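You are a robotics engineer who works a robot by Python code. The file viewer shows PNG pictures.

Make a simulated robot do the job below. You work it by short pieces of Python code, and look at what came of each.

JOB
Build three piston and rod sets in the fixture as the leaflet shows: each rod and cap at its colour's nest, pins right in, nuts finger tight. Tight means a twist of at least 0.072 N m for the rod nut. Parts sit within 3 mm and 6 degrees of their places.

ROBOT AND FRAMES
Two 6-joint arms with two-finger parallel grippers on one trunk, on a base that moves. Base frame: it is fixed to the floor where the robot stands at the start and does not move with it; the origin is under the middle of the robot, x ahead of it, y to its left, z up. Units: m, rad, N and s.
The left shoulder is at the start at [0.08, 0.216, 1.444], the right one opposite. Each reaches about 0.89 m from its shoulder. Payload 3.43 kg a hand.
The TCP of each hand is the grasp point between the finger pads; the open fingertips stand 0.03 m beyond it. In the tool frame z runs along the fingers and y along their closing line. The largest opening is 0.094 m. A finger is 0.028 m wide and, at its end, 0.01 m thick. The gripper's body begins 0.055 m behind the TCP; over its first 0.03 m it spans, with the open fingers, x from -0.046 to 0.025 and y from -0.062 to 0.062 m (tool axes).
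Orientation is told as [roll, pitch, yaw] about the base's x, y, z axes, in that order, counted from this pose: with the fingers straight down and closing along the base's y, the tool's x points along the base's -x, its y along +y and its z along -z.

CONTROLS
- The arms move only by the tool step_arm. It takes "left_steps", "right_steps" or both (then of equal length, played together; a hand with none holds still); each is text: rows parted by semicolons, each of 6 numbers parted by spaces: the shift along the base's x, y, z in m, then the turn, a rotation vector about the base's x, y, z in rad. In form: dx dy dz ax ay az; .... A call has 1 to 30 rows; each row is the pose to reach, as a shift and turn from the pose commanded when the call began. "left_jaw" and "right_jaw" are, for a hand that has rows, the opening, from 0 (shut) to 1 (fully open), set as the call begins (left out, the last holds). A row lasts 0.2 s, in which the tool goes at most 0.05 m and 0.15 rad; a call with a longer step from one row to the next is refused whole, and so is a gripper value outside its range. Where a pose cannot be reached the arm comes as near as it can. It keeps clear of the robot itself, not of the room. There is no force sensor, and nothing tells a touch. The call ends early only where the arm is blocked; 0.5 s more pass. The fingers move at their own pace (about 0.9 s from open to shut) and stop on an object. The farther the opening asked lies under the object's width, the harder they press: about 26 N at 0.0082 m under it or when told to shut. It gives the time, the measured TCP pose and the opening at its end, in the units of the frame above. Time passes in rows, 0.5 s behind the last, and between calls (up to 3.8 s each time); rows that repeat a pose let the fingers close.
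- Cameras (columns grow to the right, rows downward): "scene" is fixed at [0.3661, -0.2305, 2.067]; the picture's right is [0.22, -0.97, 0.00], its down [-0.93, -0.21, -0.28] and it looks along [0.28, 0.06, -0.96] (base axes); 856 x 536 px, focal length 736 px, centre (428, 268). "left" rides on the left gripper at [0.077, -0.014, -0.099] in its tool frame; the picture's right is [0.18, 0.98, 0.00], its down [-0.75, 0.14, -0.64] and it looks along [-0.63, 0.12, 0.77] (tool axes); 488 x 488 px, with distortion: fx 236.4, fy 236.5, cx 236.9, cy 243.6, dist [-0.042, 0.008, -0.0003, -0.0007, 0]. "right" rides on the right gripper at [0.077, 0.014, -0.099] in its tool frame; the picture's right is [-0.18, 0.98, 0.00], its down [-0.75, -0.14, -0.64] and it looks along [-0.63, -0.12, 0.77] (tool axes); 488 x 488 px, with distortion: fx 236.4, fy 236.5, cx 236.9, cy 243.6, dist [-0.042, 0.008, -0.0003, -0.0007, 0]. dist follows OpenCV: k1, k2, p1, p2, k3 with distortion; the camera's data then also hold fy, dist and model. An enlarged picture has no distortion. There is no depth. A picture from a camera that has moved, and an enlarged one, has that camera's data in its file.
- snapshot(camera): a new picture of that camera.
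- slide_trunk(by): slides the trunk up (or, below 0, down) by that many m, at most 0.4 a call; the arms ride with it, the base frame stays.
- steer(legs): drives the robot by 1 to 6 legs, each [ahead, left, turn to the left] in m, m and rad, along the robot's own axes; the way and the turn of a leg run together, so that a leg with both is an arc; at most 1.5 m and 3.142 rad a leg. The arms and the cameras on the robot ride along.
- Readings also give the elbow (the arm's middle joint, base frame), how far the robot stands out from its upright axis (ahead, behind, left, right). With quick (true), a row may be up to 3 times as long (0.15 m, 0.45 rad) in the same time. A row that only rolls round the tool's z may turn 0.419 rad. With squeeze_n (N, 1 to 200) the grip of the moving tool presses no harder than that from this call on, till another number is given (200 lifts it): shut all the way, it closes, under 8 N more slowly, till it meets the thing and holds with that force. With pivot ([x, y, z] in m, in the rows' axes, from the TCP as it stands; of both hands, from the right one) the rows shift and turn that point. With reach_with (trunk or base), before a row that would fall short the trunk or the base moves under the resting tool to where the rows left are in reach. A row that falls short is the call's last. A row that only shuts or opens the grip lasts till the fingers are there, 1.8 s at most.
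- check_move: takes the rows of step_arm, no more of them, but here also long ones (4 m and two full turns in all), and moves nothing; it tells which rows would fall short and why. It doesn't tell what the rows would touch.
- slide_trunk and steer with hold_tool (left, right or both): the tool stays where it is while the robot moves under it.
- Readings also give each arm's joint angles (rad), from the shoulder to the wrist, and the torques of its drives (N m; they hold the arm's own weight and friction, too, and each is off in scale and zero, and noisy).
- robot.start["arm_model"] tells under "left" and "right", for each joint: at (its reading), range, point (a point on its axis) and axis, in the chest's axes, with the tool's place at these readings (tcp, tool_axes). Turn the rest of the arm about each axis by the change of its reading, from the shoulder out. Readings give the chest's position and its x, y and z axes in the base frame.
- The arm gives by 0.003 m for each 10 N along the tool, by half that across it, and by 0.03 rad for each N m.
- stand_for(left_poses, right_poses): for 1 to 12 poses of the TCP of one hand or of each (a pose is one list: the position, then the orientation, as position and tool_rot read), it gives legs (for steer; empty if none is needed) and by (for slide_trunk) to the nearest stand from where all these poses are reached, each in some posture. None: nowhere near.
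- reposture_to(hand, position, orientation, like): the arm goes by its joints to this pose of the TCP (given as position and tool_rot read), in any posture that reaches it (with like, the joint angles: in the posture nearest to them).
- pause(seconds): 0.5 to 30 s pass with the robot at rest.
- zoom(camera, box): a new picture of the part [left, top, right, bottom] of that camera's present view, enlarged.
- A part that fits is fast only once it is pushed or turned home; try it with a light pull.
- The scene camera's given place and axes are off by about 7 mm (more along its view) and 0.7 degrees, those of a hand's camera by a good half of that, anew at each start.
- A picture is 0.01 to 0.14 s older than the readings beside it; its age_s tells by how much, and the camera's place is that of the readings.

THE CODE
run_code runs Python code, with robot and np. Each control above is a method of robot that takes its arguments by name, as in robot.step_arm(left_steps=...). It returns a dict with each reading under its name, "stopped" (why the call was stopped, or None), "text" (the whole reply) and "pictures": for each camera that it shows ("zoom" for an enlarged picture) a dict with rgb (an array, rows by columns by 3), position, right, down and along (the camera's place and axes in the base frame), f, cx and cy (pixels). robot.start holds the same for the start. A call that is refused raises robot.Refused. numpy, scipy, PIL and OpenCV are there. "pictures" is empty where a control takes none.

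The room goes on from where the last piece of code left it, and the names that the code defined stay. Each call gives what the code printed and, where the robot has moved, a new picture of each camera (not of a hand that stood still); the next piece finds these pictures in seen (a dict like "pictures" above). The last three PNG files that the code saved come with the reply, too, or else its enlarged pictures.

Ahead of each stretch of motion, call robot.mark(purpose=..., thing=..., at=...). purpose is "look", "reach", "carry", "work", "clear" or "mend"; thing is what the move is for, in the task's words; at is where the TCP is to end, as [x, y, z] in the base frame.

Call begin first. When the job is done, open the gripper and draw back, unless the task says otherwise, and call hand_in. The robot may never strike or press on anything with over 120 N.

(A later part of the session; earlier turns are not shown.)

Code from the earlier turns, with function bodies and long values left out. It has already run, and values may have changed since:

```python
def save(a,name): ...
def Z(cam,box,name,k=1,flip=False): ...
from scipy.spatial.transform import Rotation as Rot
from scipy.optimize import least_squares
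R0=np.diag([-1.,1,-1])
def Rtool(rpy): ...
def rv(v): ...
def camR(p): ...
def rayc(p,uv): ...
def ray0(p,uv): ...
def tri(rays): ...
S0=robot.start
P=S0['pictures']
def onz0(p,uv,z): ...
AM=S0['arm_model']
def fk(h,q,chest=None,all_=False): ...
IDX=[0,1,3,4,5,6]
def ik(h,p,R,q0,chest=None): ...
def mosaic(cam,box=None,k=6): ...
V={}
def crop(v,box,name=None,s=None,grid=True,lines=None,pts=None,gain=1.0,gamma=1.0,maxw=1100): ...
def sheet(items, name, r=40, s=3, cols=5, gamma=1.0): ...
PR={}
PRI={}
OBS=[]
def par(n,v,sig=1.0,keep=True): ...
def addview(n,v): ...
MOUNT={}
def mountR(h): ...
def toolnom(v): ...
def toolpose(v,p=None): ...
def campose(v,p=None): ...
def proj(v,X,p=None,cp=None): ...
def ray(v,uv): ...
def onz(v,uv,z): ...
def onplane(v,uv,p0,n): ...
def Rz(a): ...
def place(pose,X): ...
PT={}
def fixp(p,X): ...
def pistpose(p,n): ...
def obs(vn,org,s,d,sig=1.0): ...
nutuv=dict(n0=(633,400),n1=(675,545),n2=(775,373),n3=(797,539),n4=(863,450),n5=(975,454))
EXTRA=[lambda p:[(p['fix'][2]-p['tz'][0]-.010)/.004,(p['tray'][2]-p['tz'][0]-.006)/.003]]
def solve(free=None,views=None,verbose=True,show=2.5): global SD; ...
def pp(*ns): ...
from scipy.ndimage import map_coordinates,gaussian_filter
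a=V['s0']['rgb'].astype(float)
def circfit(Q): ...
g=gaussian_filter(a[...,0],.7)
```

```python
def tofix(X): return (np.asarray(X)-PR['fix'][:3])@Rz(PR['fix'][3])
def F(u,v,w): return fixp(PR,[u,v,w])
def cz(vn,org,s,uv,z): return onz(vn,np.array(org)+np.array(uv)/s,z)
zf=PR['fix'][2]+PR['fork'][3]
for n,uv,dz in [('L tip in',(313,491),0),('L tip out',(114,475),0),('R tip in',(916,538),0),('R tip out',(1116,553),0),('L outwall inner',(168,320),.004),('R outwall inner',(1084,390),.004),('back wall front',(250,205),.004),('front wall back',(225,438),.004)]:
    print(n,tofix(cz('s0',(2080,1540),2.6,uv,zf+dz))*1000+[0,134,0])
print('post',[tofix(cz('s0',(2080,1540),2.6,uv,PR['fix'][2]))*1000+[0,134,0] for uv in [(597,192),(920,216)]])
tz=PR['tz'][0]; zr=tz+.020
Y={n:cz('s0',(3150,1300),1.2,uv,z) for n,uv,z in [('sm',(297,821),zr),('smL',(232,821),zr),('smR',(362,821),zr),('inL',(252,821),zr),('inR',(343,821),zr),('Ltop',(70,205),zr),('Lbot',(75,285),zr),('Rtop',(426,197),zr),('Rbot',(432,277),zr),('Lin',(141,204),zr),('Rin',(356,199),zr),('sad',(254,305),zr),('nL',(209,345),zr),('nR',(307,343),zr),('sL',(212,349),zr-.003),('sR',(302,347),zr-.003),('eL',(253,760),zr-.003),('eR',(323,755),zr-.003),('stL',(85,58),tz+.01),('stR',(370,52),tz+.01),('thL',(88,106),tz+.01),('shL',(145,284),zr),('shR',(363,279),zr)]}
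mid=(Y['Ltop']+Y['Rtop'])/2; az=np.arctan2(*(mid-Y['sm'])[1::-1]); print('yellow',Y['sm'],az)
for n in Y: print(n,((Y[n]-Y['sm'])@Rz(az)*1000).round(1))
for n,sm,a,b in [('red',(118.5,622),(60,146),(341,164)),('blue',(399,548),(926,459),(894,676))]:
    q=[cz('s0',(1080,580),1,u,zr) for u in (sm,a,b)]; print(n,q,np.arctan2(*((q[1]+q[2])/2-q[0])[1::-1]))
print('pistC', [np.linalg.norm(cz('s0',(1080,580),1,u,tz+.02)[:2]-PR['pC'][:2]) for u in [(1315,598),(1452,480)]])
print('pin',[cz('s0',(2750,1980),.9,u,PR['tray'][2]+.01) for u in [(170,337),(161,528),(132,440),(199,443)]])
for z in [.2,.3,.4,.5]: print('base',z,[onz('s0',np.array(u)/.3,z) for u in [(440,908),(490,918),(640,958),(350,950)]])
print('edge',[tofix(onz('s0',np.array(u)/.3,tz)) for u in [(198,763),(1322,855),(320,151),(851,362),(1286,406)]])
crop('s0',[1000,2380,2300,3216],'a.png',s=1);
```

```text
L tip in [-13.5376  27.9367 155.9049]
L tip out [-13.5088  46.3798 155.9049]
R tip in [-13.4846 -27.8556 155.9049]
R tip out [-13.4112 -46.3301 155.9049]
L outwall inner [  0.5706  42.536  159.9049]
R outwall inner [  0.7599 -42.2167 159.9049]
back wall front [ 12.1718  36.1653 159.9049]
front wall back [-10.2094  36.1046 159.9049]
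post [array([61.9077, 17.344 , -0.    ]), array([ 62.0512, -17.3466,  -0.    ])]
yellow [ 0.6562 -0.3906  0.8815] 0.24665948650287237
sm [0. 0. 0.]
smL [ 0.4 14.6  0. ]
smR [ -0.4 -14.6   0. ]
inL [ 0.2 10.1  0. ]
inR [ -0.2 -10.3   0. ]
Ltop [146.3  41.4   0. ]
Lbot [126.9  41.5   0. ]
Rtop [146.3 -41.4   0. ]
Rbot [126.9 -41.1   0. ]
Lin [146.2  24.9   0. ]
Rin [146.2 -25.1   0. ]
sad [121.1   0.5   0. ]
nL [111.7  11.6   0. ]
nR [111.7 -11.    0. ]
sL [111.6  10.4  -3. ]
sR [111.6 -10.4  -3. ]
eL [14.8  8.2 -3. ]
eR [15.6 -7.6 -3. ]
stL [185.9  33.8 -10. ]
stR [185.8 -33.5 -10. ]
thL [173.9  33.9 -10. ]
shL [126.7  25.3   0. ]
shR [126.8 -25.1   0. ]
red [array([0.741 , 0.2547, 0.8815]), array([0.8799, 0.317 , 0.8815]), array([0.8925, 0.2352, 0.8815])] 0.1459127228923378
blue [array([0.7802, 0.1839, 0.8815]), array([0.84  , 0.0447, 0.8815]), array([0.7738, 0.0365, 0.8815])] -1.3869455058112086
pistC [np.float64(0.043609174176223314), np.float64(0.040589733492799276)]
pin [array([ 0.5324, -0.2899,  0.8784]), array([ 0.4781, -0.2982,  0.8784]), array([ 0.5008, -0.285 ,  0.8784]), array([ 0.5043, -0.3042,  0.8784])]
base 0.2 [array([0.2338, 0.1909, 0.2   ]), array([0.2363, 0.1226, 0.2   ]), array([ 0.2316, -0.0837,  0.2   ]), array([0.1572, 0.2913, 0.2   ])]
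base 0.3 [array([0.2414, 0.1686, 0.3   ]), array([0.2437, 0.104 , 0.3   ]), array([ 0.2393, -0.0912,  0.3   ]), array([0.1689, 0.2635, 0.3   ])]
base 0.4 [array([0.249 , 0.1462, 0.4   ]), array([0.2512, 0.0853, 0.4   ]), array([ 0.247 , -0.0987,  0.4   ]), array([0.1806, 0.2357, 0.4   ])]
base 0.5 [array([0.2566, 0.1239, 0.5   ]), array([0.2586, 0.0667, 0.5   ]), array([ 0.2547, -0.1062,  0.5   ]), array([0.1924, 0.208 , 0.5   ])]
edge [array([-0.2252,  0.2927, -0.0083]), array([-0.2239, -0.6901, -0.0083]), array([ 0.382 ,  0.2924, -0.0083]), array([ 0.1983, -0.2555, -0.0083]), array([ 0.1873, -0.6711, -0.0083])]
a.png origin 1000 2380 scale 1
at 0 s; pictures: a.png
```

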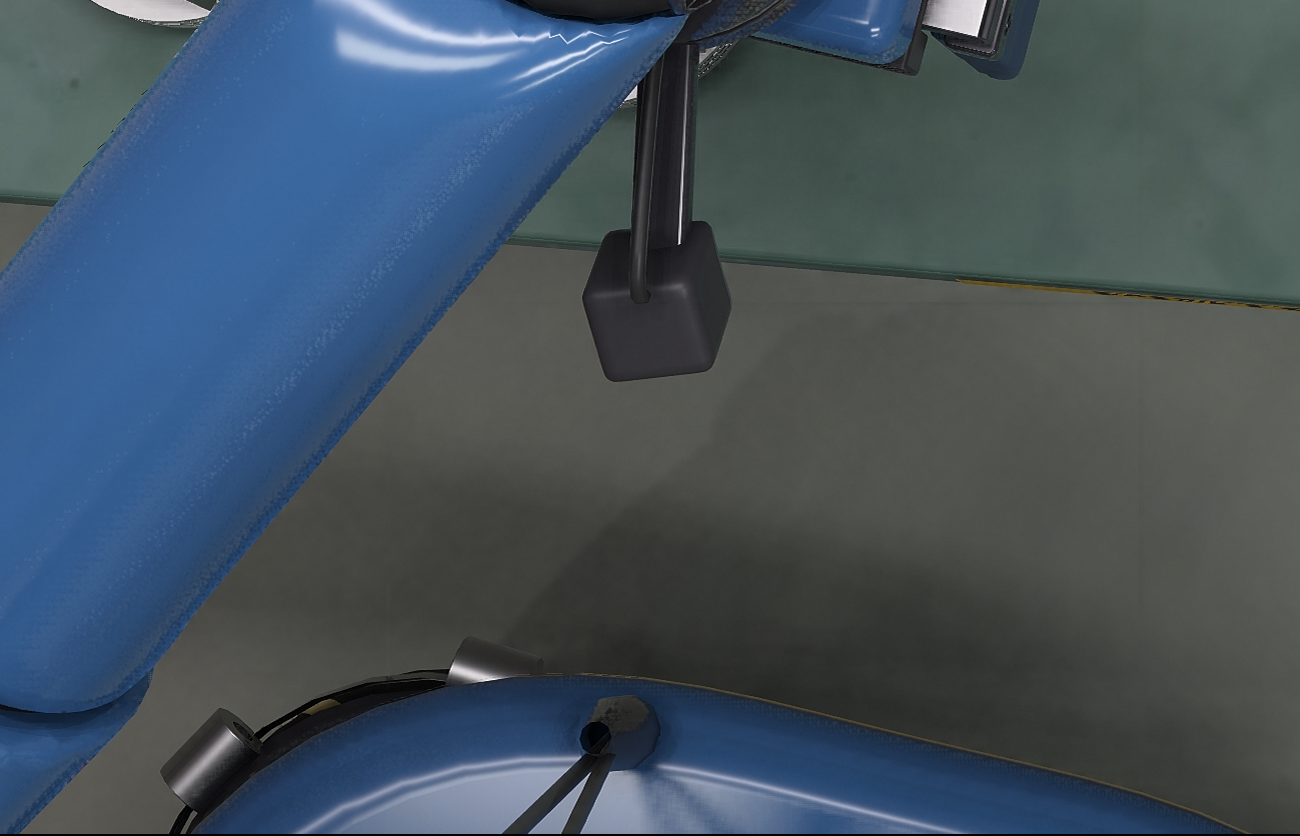

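```python
from scipy.spatial.transform import Slerp
def Rt(yaw,tilt=0.,roll=0.): return Rz(yaw)@rv([0,-tilt,0])@rv([roll,0,0])@R0   # tilt>0: fingers point ahead, camera underneath
print(Rt(0,.7)[:,2])
BASE=dict(x=0.,y=0.,th=0.,z=1.4433)
def fkw(h,q,B=None):
    B=B or BASE; p,R,pts=fk(h,q,[0,0,B['z']],True); Q=Rz(B['th']); o=np.array([B['x'],B['y'],0])
    return Q@p+o,Q@R,pts@Q.T+o
def ikw(h,p,R,q0,B=None):
    B=B or BASE; Q=Rz(B['th']); o=np.array([B['x'],B['y'],0])
    return ik(h,Q.T@(p-o),Q.T@R,q0,[0,0,B['z']])
def boxpts(lo,hi,step=.008):
    ax=[np.linspace(a,b,max(2,int(np.ceil((b-a)/step))+1)) for a,b in zip(lo,hi)]
    G=np.array(np.meshgrid(*ax,indexing='ij')).reshape(3,-1).T
    return G[np.any(np.isclose(G,lo)|np.isclose(G,hi),1)]
def handpts(h,w):
    s=-1 if h=='left' else 1; out={}
    f=np.vstack([boxpts([-.014,w/2,.008],[.014,w/2+.010,.03],.004),boxpts([-.014,w/2,-.055],[.014,w/2+.018,.008],.005)])
    out['finger']=(np.vstack([f,f*[1,-1,1]]),0)
    out['body']=(np.vstack([boxpts([-.046,-.062,-.085],[.025,.062,-.055]),boxpts([-.05,-.063,-.14],[.028,.063,-.085])]),0)
    out['flange']=(np.array([[0,0,z] for z in np.linspace(-.14,-.205,6)]),.041)
    out['cam']=(np.array([[.085,s*.015,-.108]]),.021)
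    return out
ENV={}
def envbox(n,c,R,hs): ENV[n]=(np.array(c,float),np.array(R,float),np.array(hs,float))
def sdf(n,X):
    c,R,hs=ENV[n]; Y=(X-c)@R
    if len(hs)==2: q=np.c_[np.hypot(Y[:,0],Y[:,1])-hs[0],np.abs(Y[:,2])-hs[1]]
    else: q=np.abs(Y)-hs
    return np.linalg.norm(np.maximum(q,0),axis=1)+np.minimum(q.max(1),0)
def fbox(n,lo,hi):
    lo,hi=np.array(lo),np.array(hi); envbox(n,F(*(lo+hi)/2),Rz(PR['fix'][3]),(hi-lo)/2)
def NV(i): return (2-i)*PR['pitch'][0]
def staticenv():
    dz=PR['tz'][0]-PR['fix'][2]; H=PR['fork'][3]
    fbox('table',[-.225,-.69,dz-.04],[.383,1.0,dz]); fbox('plate',[-.066,-.207,dz],[.11,.207,0]); fbox('wall',[.39,-1,-.8],[.5,1,1])
    for i in (1,2,3):
        v=NV(i); fbox(f'post{i}',[.062,v-.0175,0],[.082,v+.0175,H]); fbox(f'bar{i}',[.062,v-.0465,H-.01],[.082,v+.0465,H])
        fbox(f'armL{i}',[-.0137,v+.028,H-.01],[.07,v+.0465,H+.005]); fbox(f'armR{i}',[-.0137,v-.0465,H-.01],[.07,v-.028,H+.005])
    envbox('tray',PR['tray'][:3]-[0,0,.003],Rz(PR['tray'][3]),[.041,.147,.003])
staticenv()
for n in 'ABC': envbox('p'+n,np.r_[PR['p'+n][:2],tz+.023],np.eye(3),[.04,.023])
# leaflet plane from its rectangle
LB=[onz('s0',np.array(u)/.3,tz) for u in [(851,362),(1286,406)]]; e=(LB[1]-LB[0]); Wl=np.linalg.norm(e); e/=Wl
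LT=[onplane('s0',np.array(u)*6.,b,e) for u,b in zip([(492,41),(781,67)],LB)]; print('leaflet',tofix(LB),tofix(LT))
up=(LT[0]+LT[1]-LB[0]-LB[1])/2; Hl=np.linalg.norm(up); up/=Hl; envbox('leaflet',(LT[0]+LT[1]+LB[0]+LB[1])/4,np.array([e,up,np.cross(e,up)]).T,[Wl/2,Hl/2,.004])
print('leg foot',tofix(onz('r0',np.array([522,283])/.6,0)),'shelf',[tofix(onplane('r0',np.array(u)/.6,F(0,-.65,0),Rz(PR['fix'][3])[:,1]))+[0,0,.87] for u in [(538,445),(553,485),(525,370)]])
def clear(h,poses,w,B=None,q0=None,held=None,ign=(),thr=.03,pr=True):
    q=np.array(q0 if q0 is not None else QN[h]); res={}; HP=handpts(h,w); worst=0; qs=[]
    if held is not None: HP['held']=(held,0)
    for k,(p,R) in enumerate(poses):
        q,e=ikw(h,p,R,q,B); worst=max(worst,e); qs.append(q); pts=fkw(h,q,B)[2]
        G={n:(X@R.T+p,r) for n,(X,r) in HP.items()}
        G['fore']=(np.linspace(pts[4],pts[5],25),.037); G['elbow']=(np.linspace(pts[3],pts[4],8),.05); G['upper']=(np.linspace(pts[1],pts[3],20),.05)
        for n,(X,r) in G.items():
            for en in ENV:
                if en in ign: continue
                d=sdf(en,X).min()-r
                if d<thr and d<res.get((n,en),(9,))[0]: res[(n,en)]=(d,k)
    if pr:
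        print(h,'ik err',round(worst,4),'q end',q.round(2)[IDX],'max dq',np.abs(np.diff(qs,axis=0)).max().round(2) if len(qs)>1 else '', 'lim margin',np.min([np.minimum(x-np.array(AM[h]['range'])[:,0],np.array(AM[h]['range'])[:,1]-x)[IDX] for x in qs],0).round(2))
        print('  ',', '.join(f'{a}-{b} {d*1000:.0f}@{k}' for (a,b),(d,k) in sorted(res.items(),key=lambda x:x[1][0])))
    return qs
QN={h:np.array(S0[h+'_joint angles']) for h in ['left','right']}
ROD={'y':np.r_[.6562,-.3906,.2467],'r':np.r_[.741,.2547,.1459],'b':np.r_[.7802,.1839,-1.3869]}
def rodpick(n,phi,a=.092):
    x,y,az=ROD[n]; R=Rt(az,-phi); tip=np.r_[x+a*np.cos(az),y+a*np.sin(az),tz+.010]
    d=(.010-.003-.014*abs(np.sin(phi)))/np.cos(phi)
    return tip+R[:,2]*(d-.03),R
def pistgrasp(c,yaw,th):
    R=Rt(yaw,th); return np.array(c)+Rz(yaw)@[.008,0,.020]-.03*R[:,2],R
for dx,zs in [(.12,1.30),(.16,1.35),(.2,1.4433),(.2,1.38)]:
    B=dict(x=dx,y=0,th=0,z=zs); print('====',dx,zs)
    clear('left',[rodpick('r',0)],.04,B,ign=('table',)); clear('left',[rodpick('b',.2)],.04,B,ign=('table',)); clear('right',[rodpick('y',0.1)],.04,B,ign=('table',))
    clear('right',[pistgrasp(np.r_[PR['pC'][:2],tz],PR['pC'][2]+.3,.72)],.094,B,ign=('table','pC'))
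```

```text
[ 0.6442  0.     -0.7648]
leaflet [[ 0.1983 -0.2555 -0.0083]
 [ 0.1873 -0.6711 -0.0083]] [[ 0.3695 -0.26    0.2137]
 [ 0.3385 -0.6751  0.2472]]
leg foot [-0.1767 -0.6558 -0.8698] shelf [array([-0.0605, -0.65  ,  0.4034]), array([-0.0008, -0.65  ,  0.4096]), array([-0.1257, -0.65  ,  0.2985])]
==== 0.12 1.3
left ik err 0.0 q end [ 0.08  0.94  0.69 -0.   -1.63  0.06] max dq  lim margin [1.78 1.22 0.65 2.86 0.38 2.94]
   elbow-armL1 19@0, elbow-bar1 29@0
left ik err 0.0 q end [-0.27  0.91  0.75 -0.18 -1.74 -1.14] max dq  lim margin [1.6  1.25 0.71 2.68 0.26 1.86]
   elbow-armR1 -1@0, elbow-armL2 9@0, fore-armR1 12@0, fore-armL2 17@0, fore-bar2 23@0, fore-post2 29@0
right ik err 0.0 q end [ 0.25  0.73  1.09 -0.05 -1.91 -0.52] max dq  lim margin [1.61 1.43 1.06 2.81 0.09 2.49]
   
right ik err 0.0 q end [-0.04  0.74  0.94  0.61 -1.3  -1.05] max dq  lim margin [1.82 1.42 0.91 2.25 0.71 1.95]
   fore-armR3 8@0, fore-bar3 19@0, elbow-armR3 20@0
==== 0.16 1.35
left ik err 0.0 q end [ 0.09  0.75  0.9  -0.   -1.65  0.06] max dq  lim margin [1.78 1.41 0.86 2.86 0.36 2.94]
   elbow-armL1 15@0, elbow-bar1 26@0, fore-armL1 28@0
left ik err 0.0 q end [-0.29  0.73  0.93 -0.18 -1.75 -1.12] max dq  lim margin [1.58 1.43 0.89 2.68 0.26 1.88]
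   elbow-armR1 -2@0, elbow-armL2 10@0, fore-armR1 11@0, fore-armL2 17@0, fore-bar2 23@0, fore-bar1 29@0, fore-post2 29@0
right ik err 0.0 q end [ 0.27  0.58  1.21 -0.05 -1.87 -0.53] max dq  lim margin [1.6  1.58 1.17 2.81 0.13 2.47]
   
right ik err 0.0 q end [-0.05  0.59  1.06  0.62 -1.27 -1.07] max dq  lim margin [1.82 1.57 1.03 2.24 0.74 1.93]
   fore-armR3 10@0, fore-bar3 21@0, elbow-armR3 22@0
==== 0.2 1.4433
left ik err 0.0 q end [ 0.09  0.63  0.83 -0.   -1.46  0.05] max dq  lim margin [1.77 1.53 0.79 2.86 0.55 2.95]
   
left ik err 0.0 q end [-0.31  0.62  0.84 -0.18 -1.56 -1.07] max dq  lim margin [1.56 1.55 0.81 2.69 0.45 1.93]
   
right ik err 0.0 q end [ 0.29  0.45  1.13 -0.05 -1.67 -0.54] max dq  lim margin [1.57 1.6  1.09 2.81 0.34 2.46]
   
right ik err 0.0 q end [-0.05  0.49  0.93  0.67 -1.08 -1.21] max dq  lim margin [1.82 1.64 0.9  2.19 0.92 1.79]
   fore-armR3 28@0
==== 0.2 1.38
left ik err 0.0 q end [ 0.09  0.6   1.08 -0.   -1.68  0.05] max dq  lim margin [1.77 1.56 1.05 2.86 0.33 2.95]
   elbow-armL1 9@0, elbow-bar1 20@0, fore-armL1 22@0, fore-bar1 28@0
left ik err 0.0 q end [-0.31  0.59  1.09 -0.18 -1.77 -1.11] max dq  lim margin [1.56 1.58 1.06 2.68 0.23 1.89]
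   elbow-armR1 -7@0, fore-armR1 6@0, elbow-armL2 10@0, fore-armL2 15@0, fore-bar2 20@0, fore-bar1 25@0, fore-post2 28@0
right ik err 0.0 q end [ 0.29  0.45  1.33 -0.05 -1.87 -0.55] max dq  lim margin [1.57 1.6  1.24 2.81 0.14 2.45]
   
right ik err 0.0 q end [-0.05  0.45  1.19  0.62 -1.26 -1.07] max dq  lim margin [1.82 1.61 1.16 2.24 0.74 1.94]
   fore-armR3 10@0, fore-bar3 21@0, elbow-armR3 23@0
at 0 s; pictures: none, as the robot has not moved
```

```python
def rpy(R): return Rot.from_matrix(R@R0.T).as_euler('xyz')
def pl(p,R): return [float(x) for x in np.r_[p,rpy(R)]]
for u in [(755,165),(810,168)]: X=onz('l0',np.array(u)/.6,0); print('foot',X,tofix(X))
for phi in [0,.2,.4,.6]:
    print(phi,robot.stand_for(left_poses=[pl(*rodpick('r',phi)),pl(*rodpick('b',phi))],right_poses=[pl(*rodpick('y',phi))])['text'])
print(robot.stand_for(left_poses=[pl(*rodpick('r',0))])['text'])
print(robot.stand_for(left_poses=[pl(np.array([1.1,0.,1.]),R0)])['text'])
print(robot.stand_for(left_poses=[pl(np.array([1.0,0.,1.]),R0)])['text'])
Z('left',[230,0,480,110],'a.png',2); Z('right',[130,60,330,260],'b.png',1.5);
```

```text
foot [0.3914 0.283  0.    ] [-0.1882  0.2848 -0.8698]
foot [0.3793 0.3698 0.    ] [-0.188   0.3725 -0.8698]
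0 legs: [[0.225, -0.075, 0.0], [0.0, 0.0, -0.262]]
by: -0.1
0.2 legs: [[0.225, -0.075, 0.0], [0.0, 0.0, -0.262]]
by: 0.0
0.4 legs: None
by: None
0.6 legs: None
by: None
legs: [[0.225, -0.075, 0.0], [0.0, 0.0, -0.262]]
by: -0.1
legs: None
by: None
legs: [[0.225, -0.075, 0.0], [0.0, 0.0, -1.047]]
by: 0.0
at 0 s; pictures: scene, a.png, b.png
```

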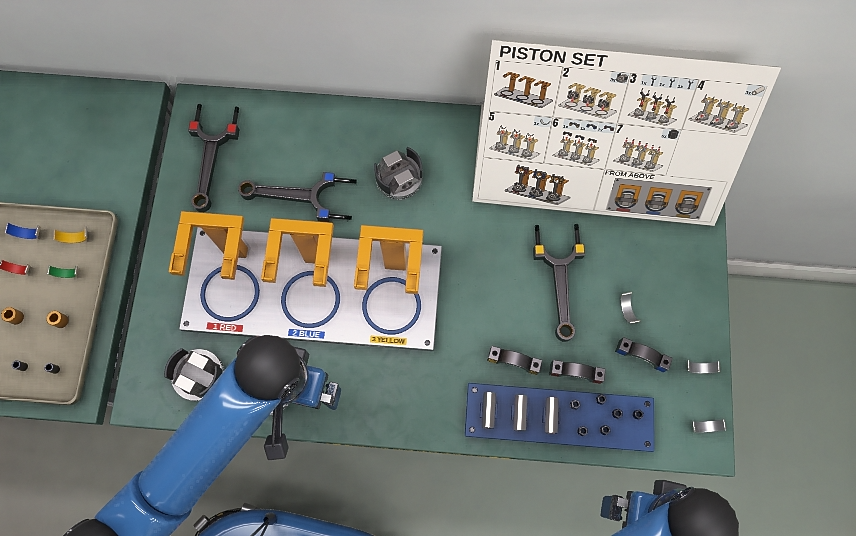

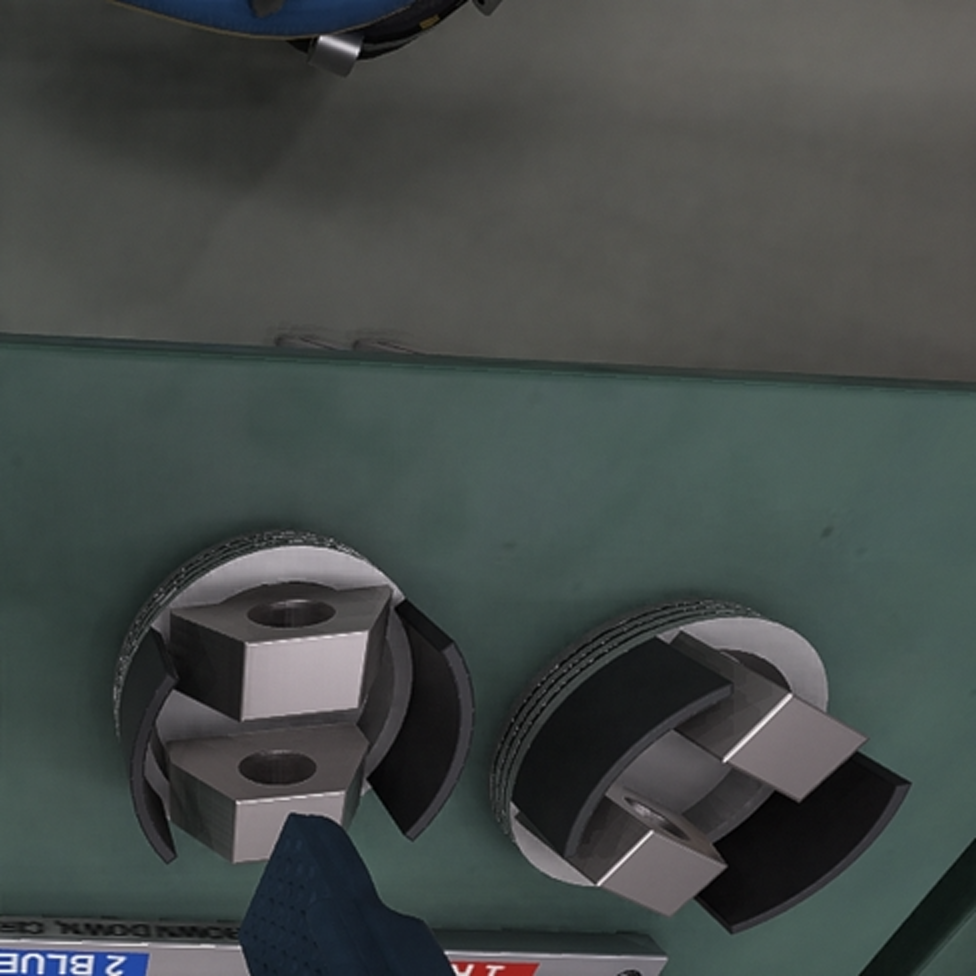

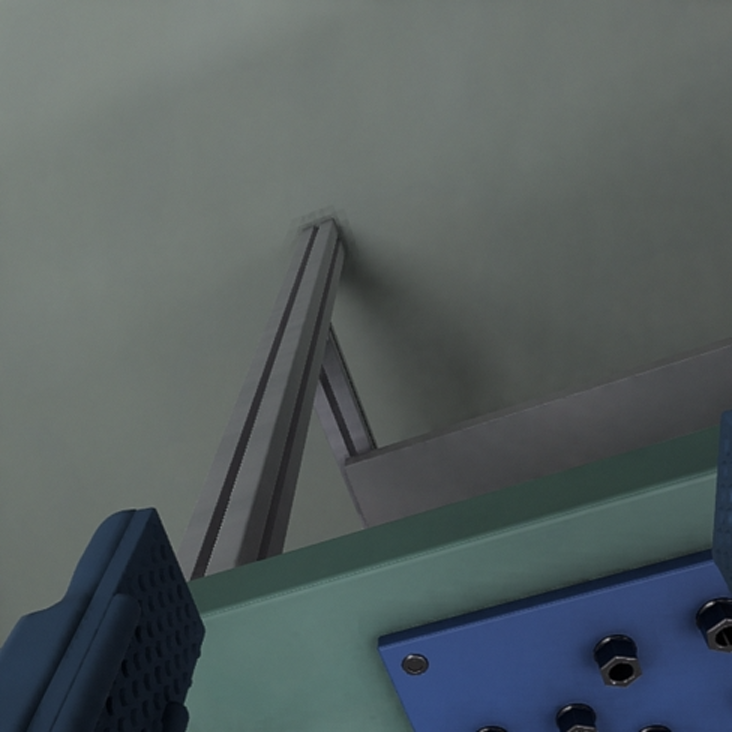

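```python
CMD={'left':(np.array([.4605,-.015,1.0]),R0.copy()),'right':(np.array([.4,-.5303,1.0]),R0.copy())}
LAST=S0; LOG=[]
def path(p0,R0_,wps,smooth=.5,hold=0):
    # wps: (p,R[,v[,w]]) ; corners are rounded by a moving average of length smooth
    ts=[0];ps=[np.array(p0)];Rs=[R0_]
    for w in wps:
        p,R=np.array(w[0],float),w[1]; v=w[2] if len(w)>2 else .2; om=w[3] if len(w)>3 else .65
        T=max(np.linalg.norm(p-ps[-1])/v,np.linalg.norm(Rot.from_matrix(R@Rs[-1].T).as_rotvec())/om,1e-3)
        ts.append(ts[-1]+T);ps.append(p);Rs.append(R)
    ts=np.array(ts);ps=np.array(ps);sl=Slerp(ts,Rot.from_matrix(Rs))
    n=max(1,int(np.ceil((ts[-1]+smooth)/.2-.25))); out=[]
    for t in np.arange(1,n+1)/n*(ts[-1]+smooth):
        tt=np.clip(t-np.linspace(0,smooth,21),0,ts[-1])
        out.append((np.array([np.interp(tt,ts,ps[:,i]).mean() for i in range(3)]),sl(tt).mean().as_matrix()))
    out[-1]=(ps[-1],Rs[-1])
    return out+[out[-1]]*hold
def plan(h,wps,**k): return path(*CMD[h],wps,**k)
def rows(h,poses,frm=None):
    p0,Q=frm or CMD[h]
    return '; '.join(' '.join(f'{x:.5f}' for x in np.r_[p-p0,Rot.from_matrix(R@Q.T).as_rotvec()]) for p,R in poses)
def chk(h,poses):
    ps=poses if len(poses)<=30 else [poses[i] for i in np.linspace(0,len(poses)-1,30).round().astype(int)]
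    print(robot.check_move(**{h+'_steps':rows(h,ps)})['text'])
def upd(r):
    global LAST; LAST=r; LOG.append({k:v for k,v in r.items() if k not in('pictures','text')})
    for h in ['left','right']:
        if h+'_joint angles' in r: QN[h]=np.array(r[h+'_joint angles'])
def report(h):
    r=LAST; p,R=CMD[h]
    print(h,'t',r['time_s'],'stop',r['stopped'],'pos',r[h+'_position'],'err mm',((np.array(r[h+'_position'])-p)*1000).round(1),'rot mrad',(Rot.from_matrix(Rtool(r[h+'_tool_rot'])@R.T).as_rotvec()*1000).round(0),'w',r[h+'_width'],'chest',r['chest position'])
def go(left=None,right=None,lj=None,rj=None,quiet=False,**kw):
    pl_={h:list(x) for h,x in [('left',left),('right',right)] if x}
    n=max(len(x) for x in pl_.values())
    for h in pl_: pl_[h]+= [pl_[h][-1]]*(n-len(pl_[h]))
    for i in range(0,n,30):
        a=dict(kw)
        for h,x in pl_.items():
            a[h+'_steps']=rows(h,x[i:i+30]); j=lj if h=='left' else rj
            if j is not None: a[h+'_jaw']=float(j)
        r=robot.step_arm(**a); upd(r)
        for h,x in pl_.items(): CMD[h]=x[i:i+30][-1]
        LOG[-1]['cmd']={h:CMD[h] for h in CMD}
        if r['stopped']: print('STOPPED',r['text']); break
    if not quiet:
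        for h in pl_: report(h)
    return r
def mark(purpose,thing,at): robot.mark(purpose=purpose,thing=thing,at=[float(x) for x in at])
TH=np.radians(42)
pg,Rg=pistgrasp(np.r_[PR['pA'][:2],tz],PR['pA'][2],TH)
pre=pg-.075*Rg[:,2]
pa=plan('left',[(pre+[-.005,0,.02],Rg),(pre,Rg,.1)])
print(pg,pre,len(pa)); clear('left',pa,.094); chk('left',pa+[(pg,Rg)])
clear('left',[(pg,Rg)],.094);
```

```text
[0.4506 0.0525 0.9038] [0.4025 0.0383 0.9595] 10
left ik err 0.0 q end [-0.85 -0.18  1.97 -0.66 -1.45  1.1 ] max dq 0.11 lim margin [1.02 0.97 0.54 2.21 0.02 1.9 ]
   
every row is in reach
left ik err 0.0 q end [-0.7  -0.12  1.73 -0.64 -1.23  1.09] max dq  lim margin [1.17 1.03 0.83 2.23 0.78 1.91]
   finger-pA 7@0, finger-table 11@0, finger-pB 13@0
at 0 s; pictures: scene
```

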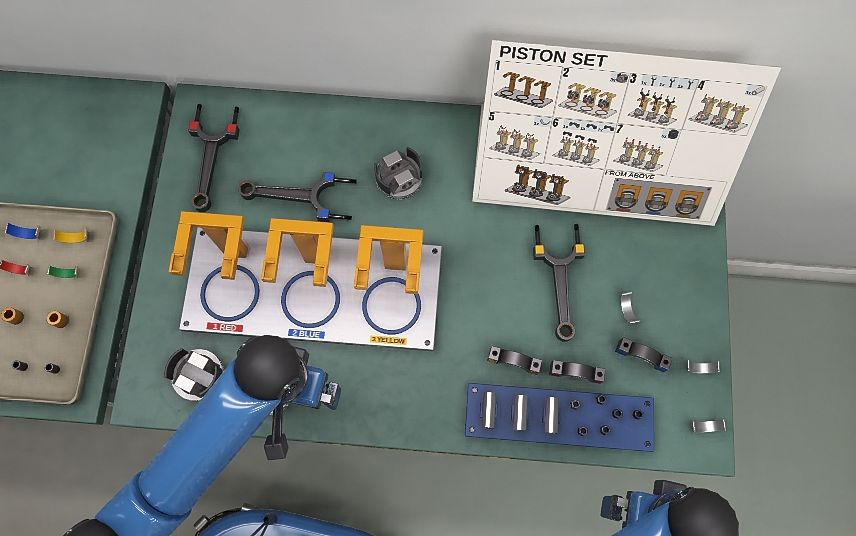

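```python
mark('reach','piston',pre)
go(left=pa,lj=1)
def shoot(n,h,box=None,k=3):
    addview(n,mosaic(h,box,k)); V[n]['read']=LOG[-1] if LOG else None; V[n]['cmd']=dict(CMD); V[n]['w']=LAST.get(h+'_width')
    if h!='scene': t,R=toolnom(V[n]); print(n,'camera-derived tcp err',((t-CMD[h][0])*1000).round(1),(Rot.from_matrix(R@CMD[h][1].T).as_rotvec()*1000).round(1))
shoot('l1','left',[0,0,488,330],4)
print('fk',(fkw('left',QN['left'])[0]-CMD['left'][0])*1000)
def guess(vn,names): return {n:proj(vn,PT[n](PR)) for n in names}
crop('l1',[0,0,1952,1320],'a.png',s=.75,pts=list(guess('l1',[n for n in PT if n[0] in 'rbysf' or n[:2] in('pA','pB')]).values()));
```

```text
left t 2.4 stop None pos [0.4036, 0.038, 0.9597] err mm [ 1.1 -0.3  0.2] rot mrad [ 2.  3. -4.] w 0.0941 chest [0.0001, -0.0005, 1.4429]
l1 camera-derived tcp err [ 0.9 -2.   0.4] [ 1.9  3.9 -4.8]
fk [-0.3173  0.3891  0.0066]
a.png origin 0 0 scale 0.75
at 3 s; pictures: scene, left, a.png
```

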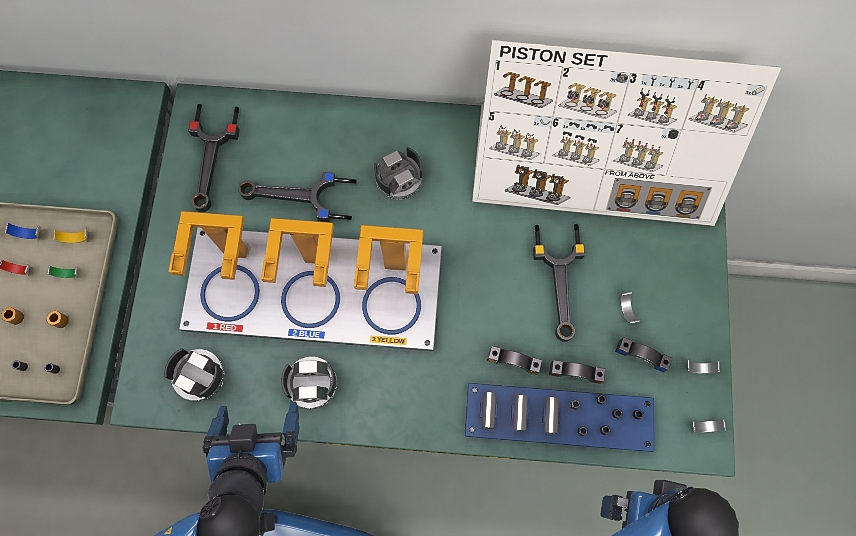

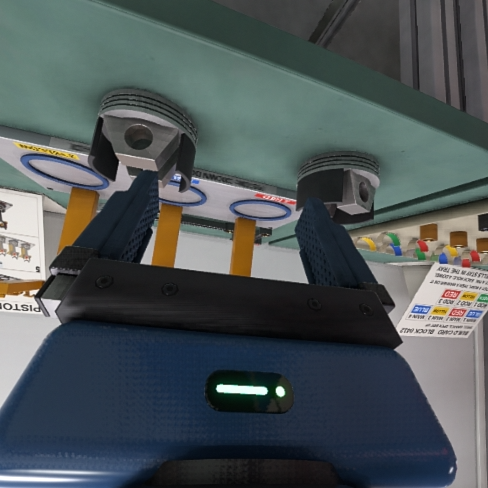

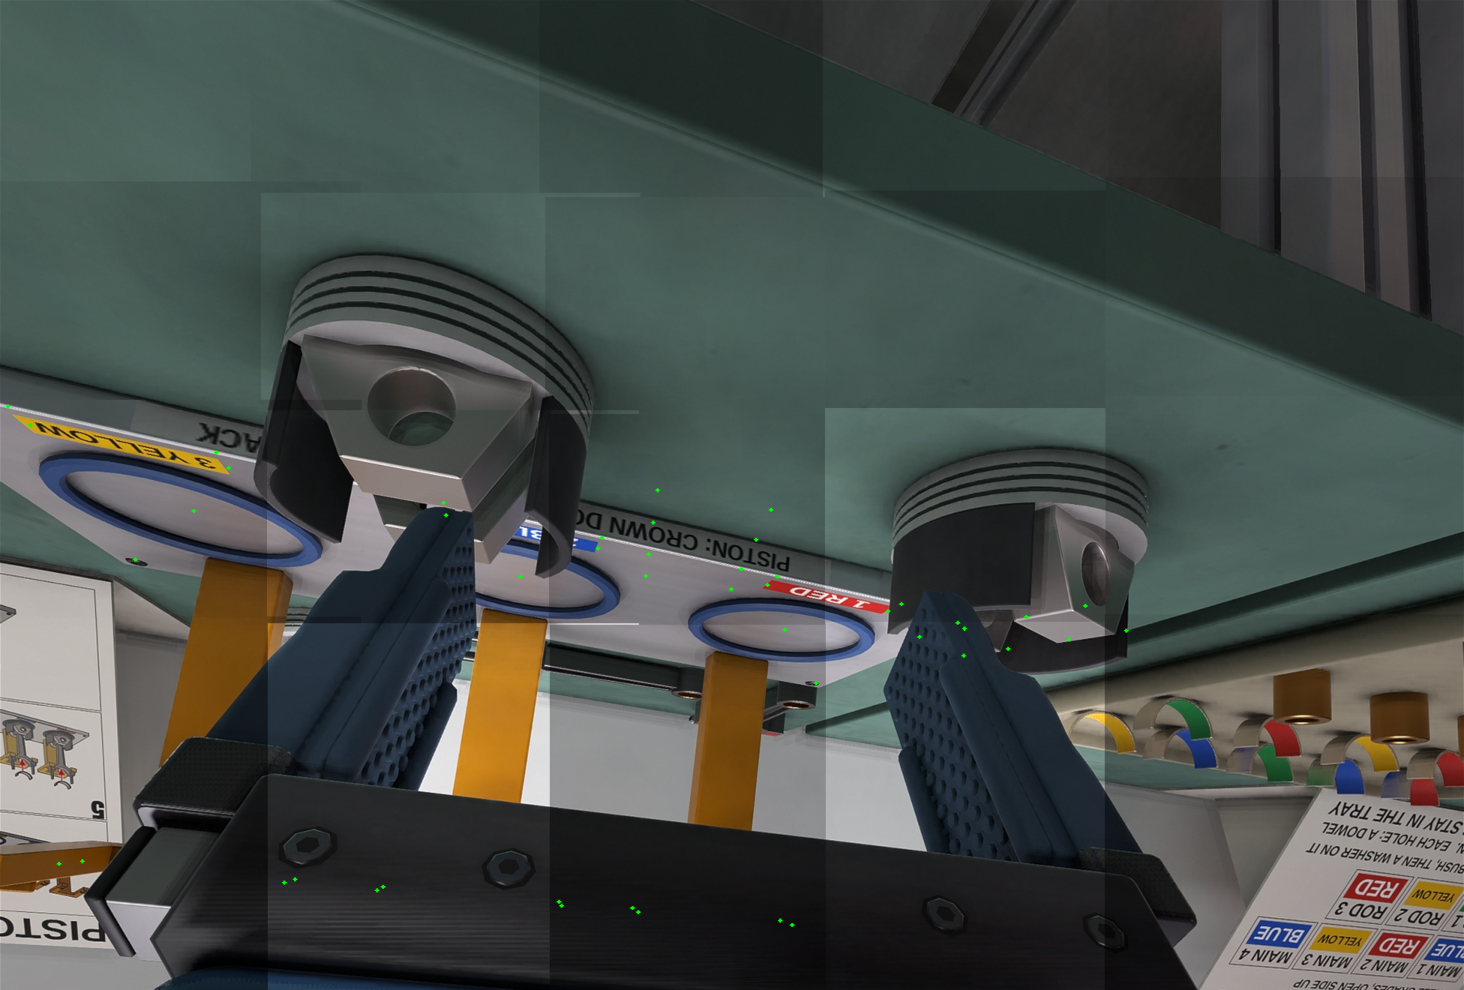

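```python
shoot('s1','scene',[150,310,400,536],6)
crop('s1',[950,1950,2250,3216],'a.png',s=.85,pts=list(guess('s1',[n for n in PT if n[0] in 'rby' or n[:2] in('pA','pB')]).values()))
def scenediff(a=None,b=None,name='b.png'):
    a=(a if a is not None else P['scene']['rgb']).astype(float); b=(b if b is not None else robot.snapshot(camera='scene')['pictures']['scene']['rgb']).astype(float)
    b=b*np.median(a)/np.median(b); save(np.clip(np.abs(a-b)*3,0,255).astype(np.uint8),name)
scenediff()
print(LAST['text'])
```

```text
a.png origin 950 1950 scale 0.85
time_s: 2.4
left_position: [0.4036, 0.038, 0.9597]
left_tool_rot: [0.004, -0.731, 0.281]
left_width: 0.0941
left_joint angles: [-0.846, -0.182, 0.0, 1.969, -0.654, -1.457, 1.094]
left_joint torques: [0.86, 6.7, 0.76, 7.02, -0.6, 0.66, -0.13]
left_elbow: [0.0614, 0.2385, 1.0832]
right_position: [0.4014, -0.5313, 1.0]
right_tool_rot: [0.0, 0.001, 0.001]
right_width: 0.0944
right_joint angles: [0.777, 0.305, 0.0, 1.686, 0.0, -1.991, -0.777]
right_joint torques: [-0.02, 9.37, 0.18, 8.13, 0.17, -0.09, 0.01]
right_elbow: [0.1823, -0.3185, 1.1097]
left joints allow a turn about the tool's z of: [4.014, -1.745]
trunk travel left (down, up): [-0.775, 0.065]
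robot x, y, heading: [-0.0004, -0.002, -0.001]
stands out: [0.455, 0.332, 0.314, 0.593]
chest position: [0.0001, -0.0005, 1.4429]
chest axes: [[1.0, 0.0, -0.0001], [0.0, 1.0, 0.0], [0.0001, 0.0, 1.0]]
at 3 s; pictures: a.png, b.png
```

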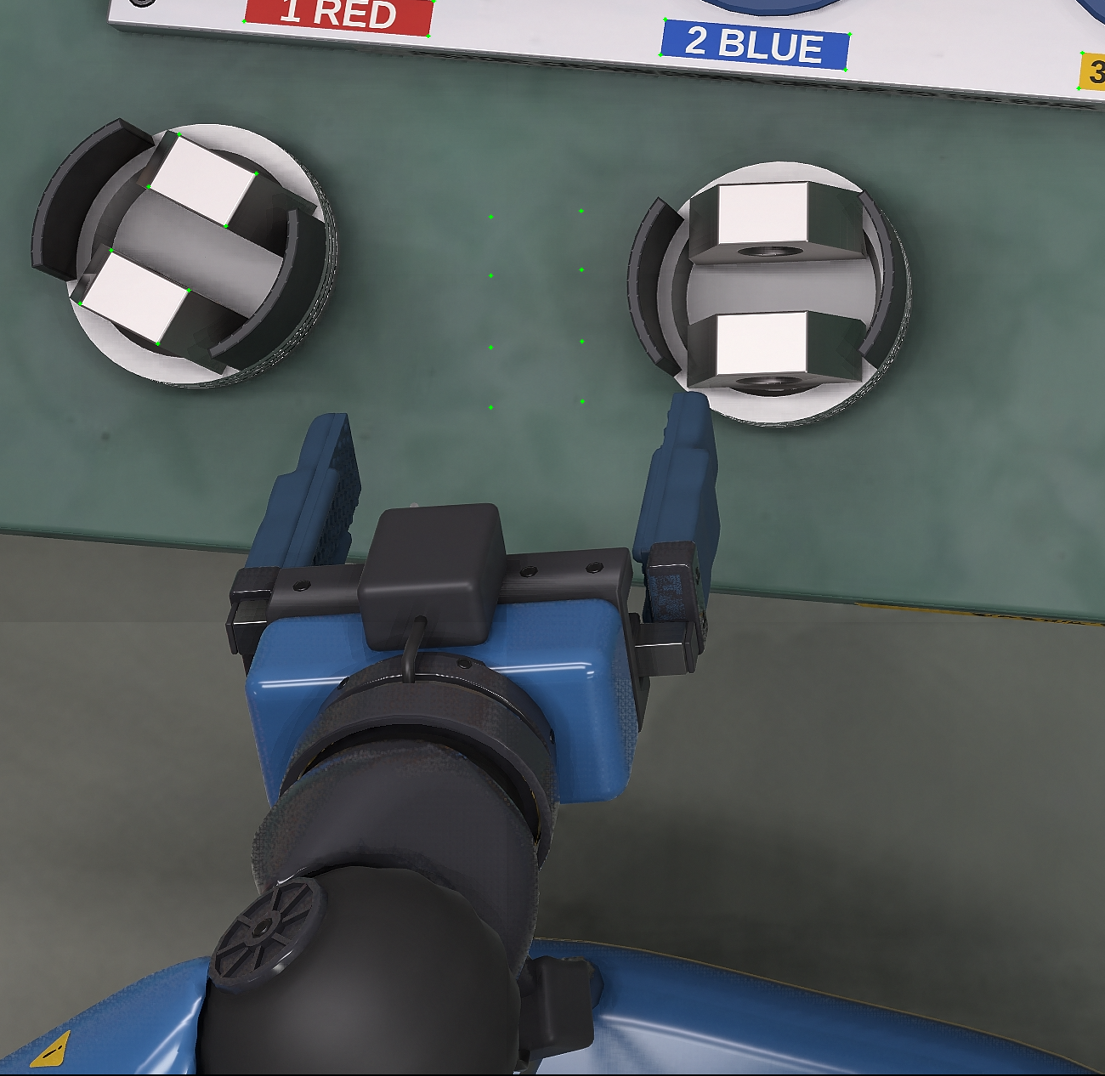

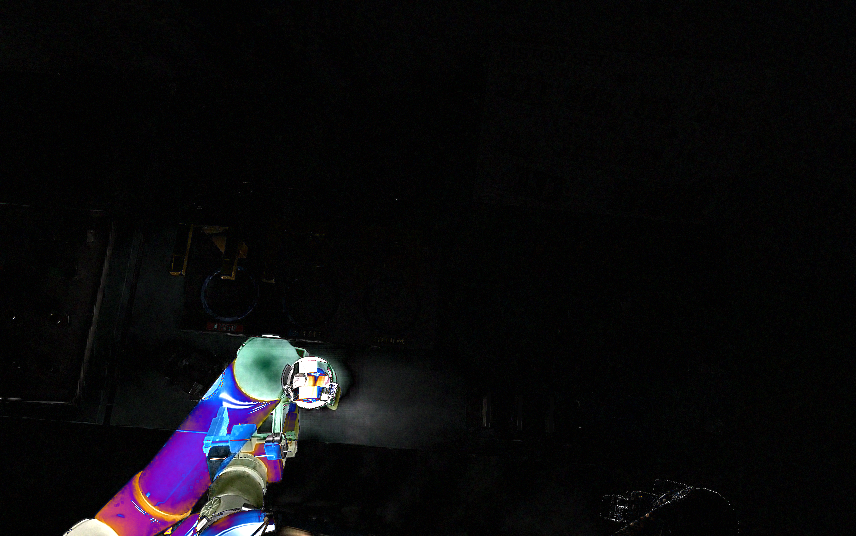

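```python
crop('l1',[0,330,900,800],'a.png',s=1.6,gamma=.8)
crop('l1',[880,580,1580,960],'b.png',s=2,gamma=.8)
crop('l1',[300,640,1600,1320],'c.png',s=1.1,gamma=.6);
```

```text
a.png origin 0 330 scale 1.6
b.png origin 880 580 scale 2
c.png origin 300 640 scale 1.1
at 3 s; pictures: a.png, b.png, c.png
```

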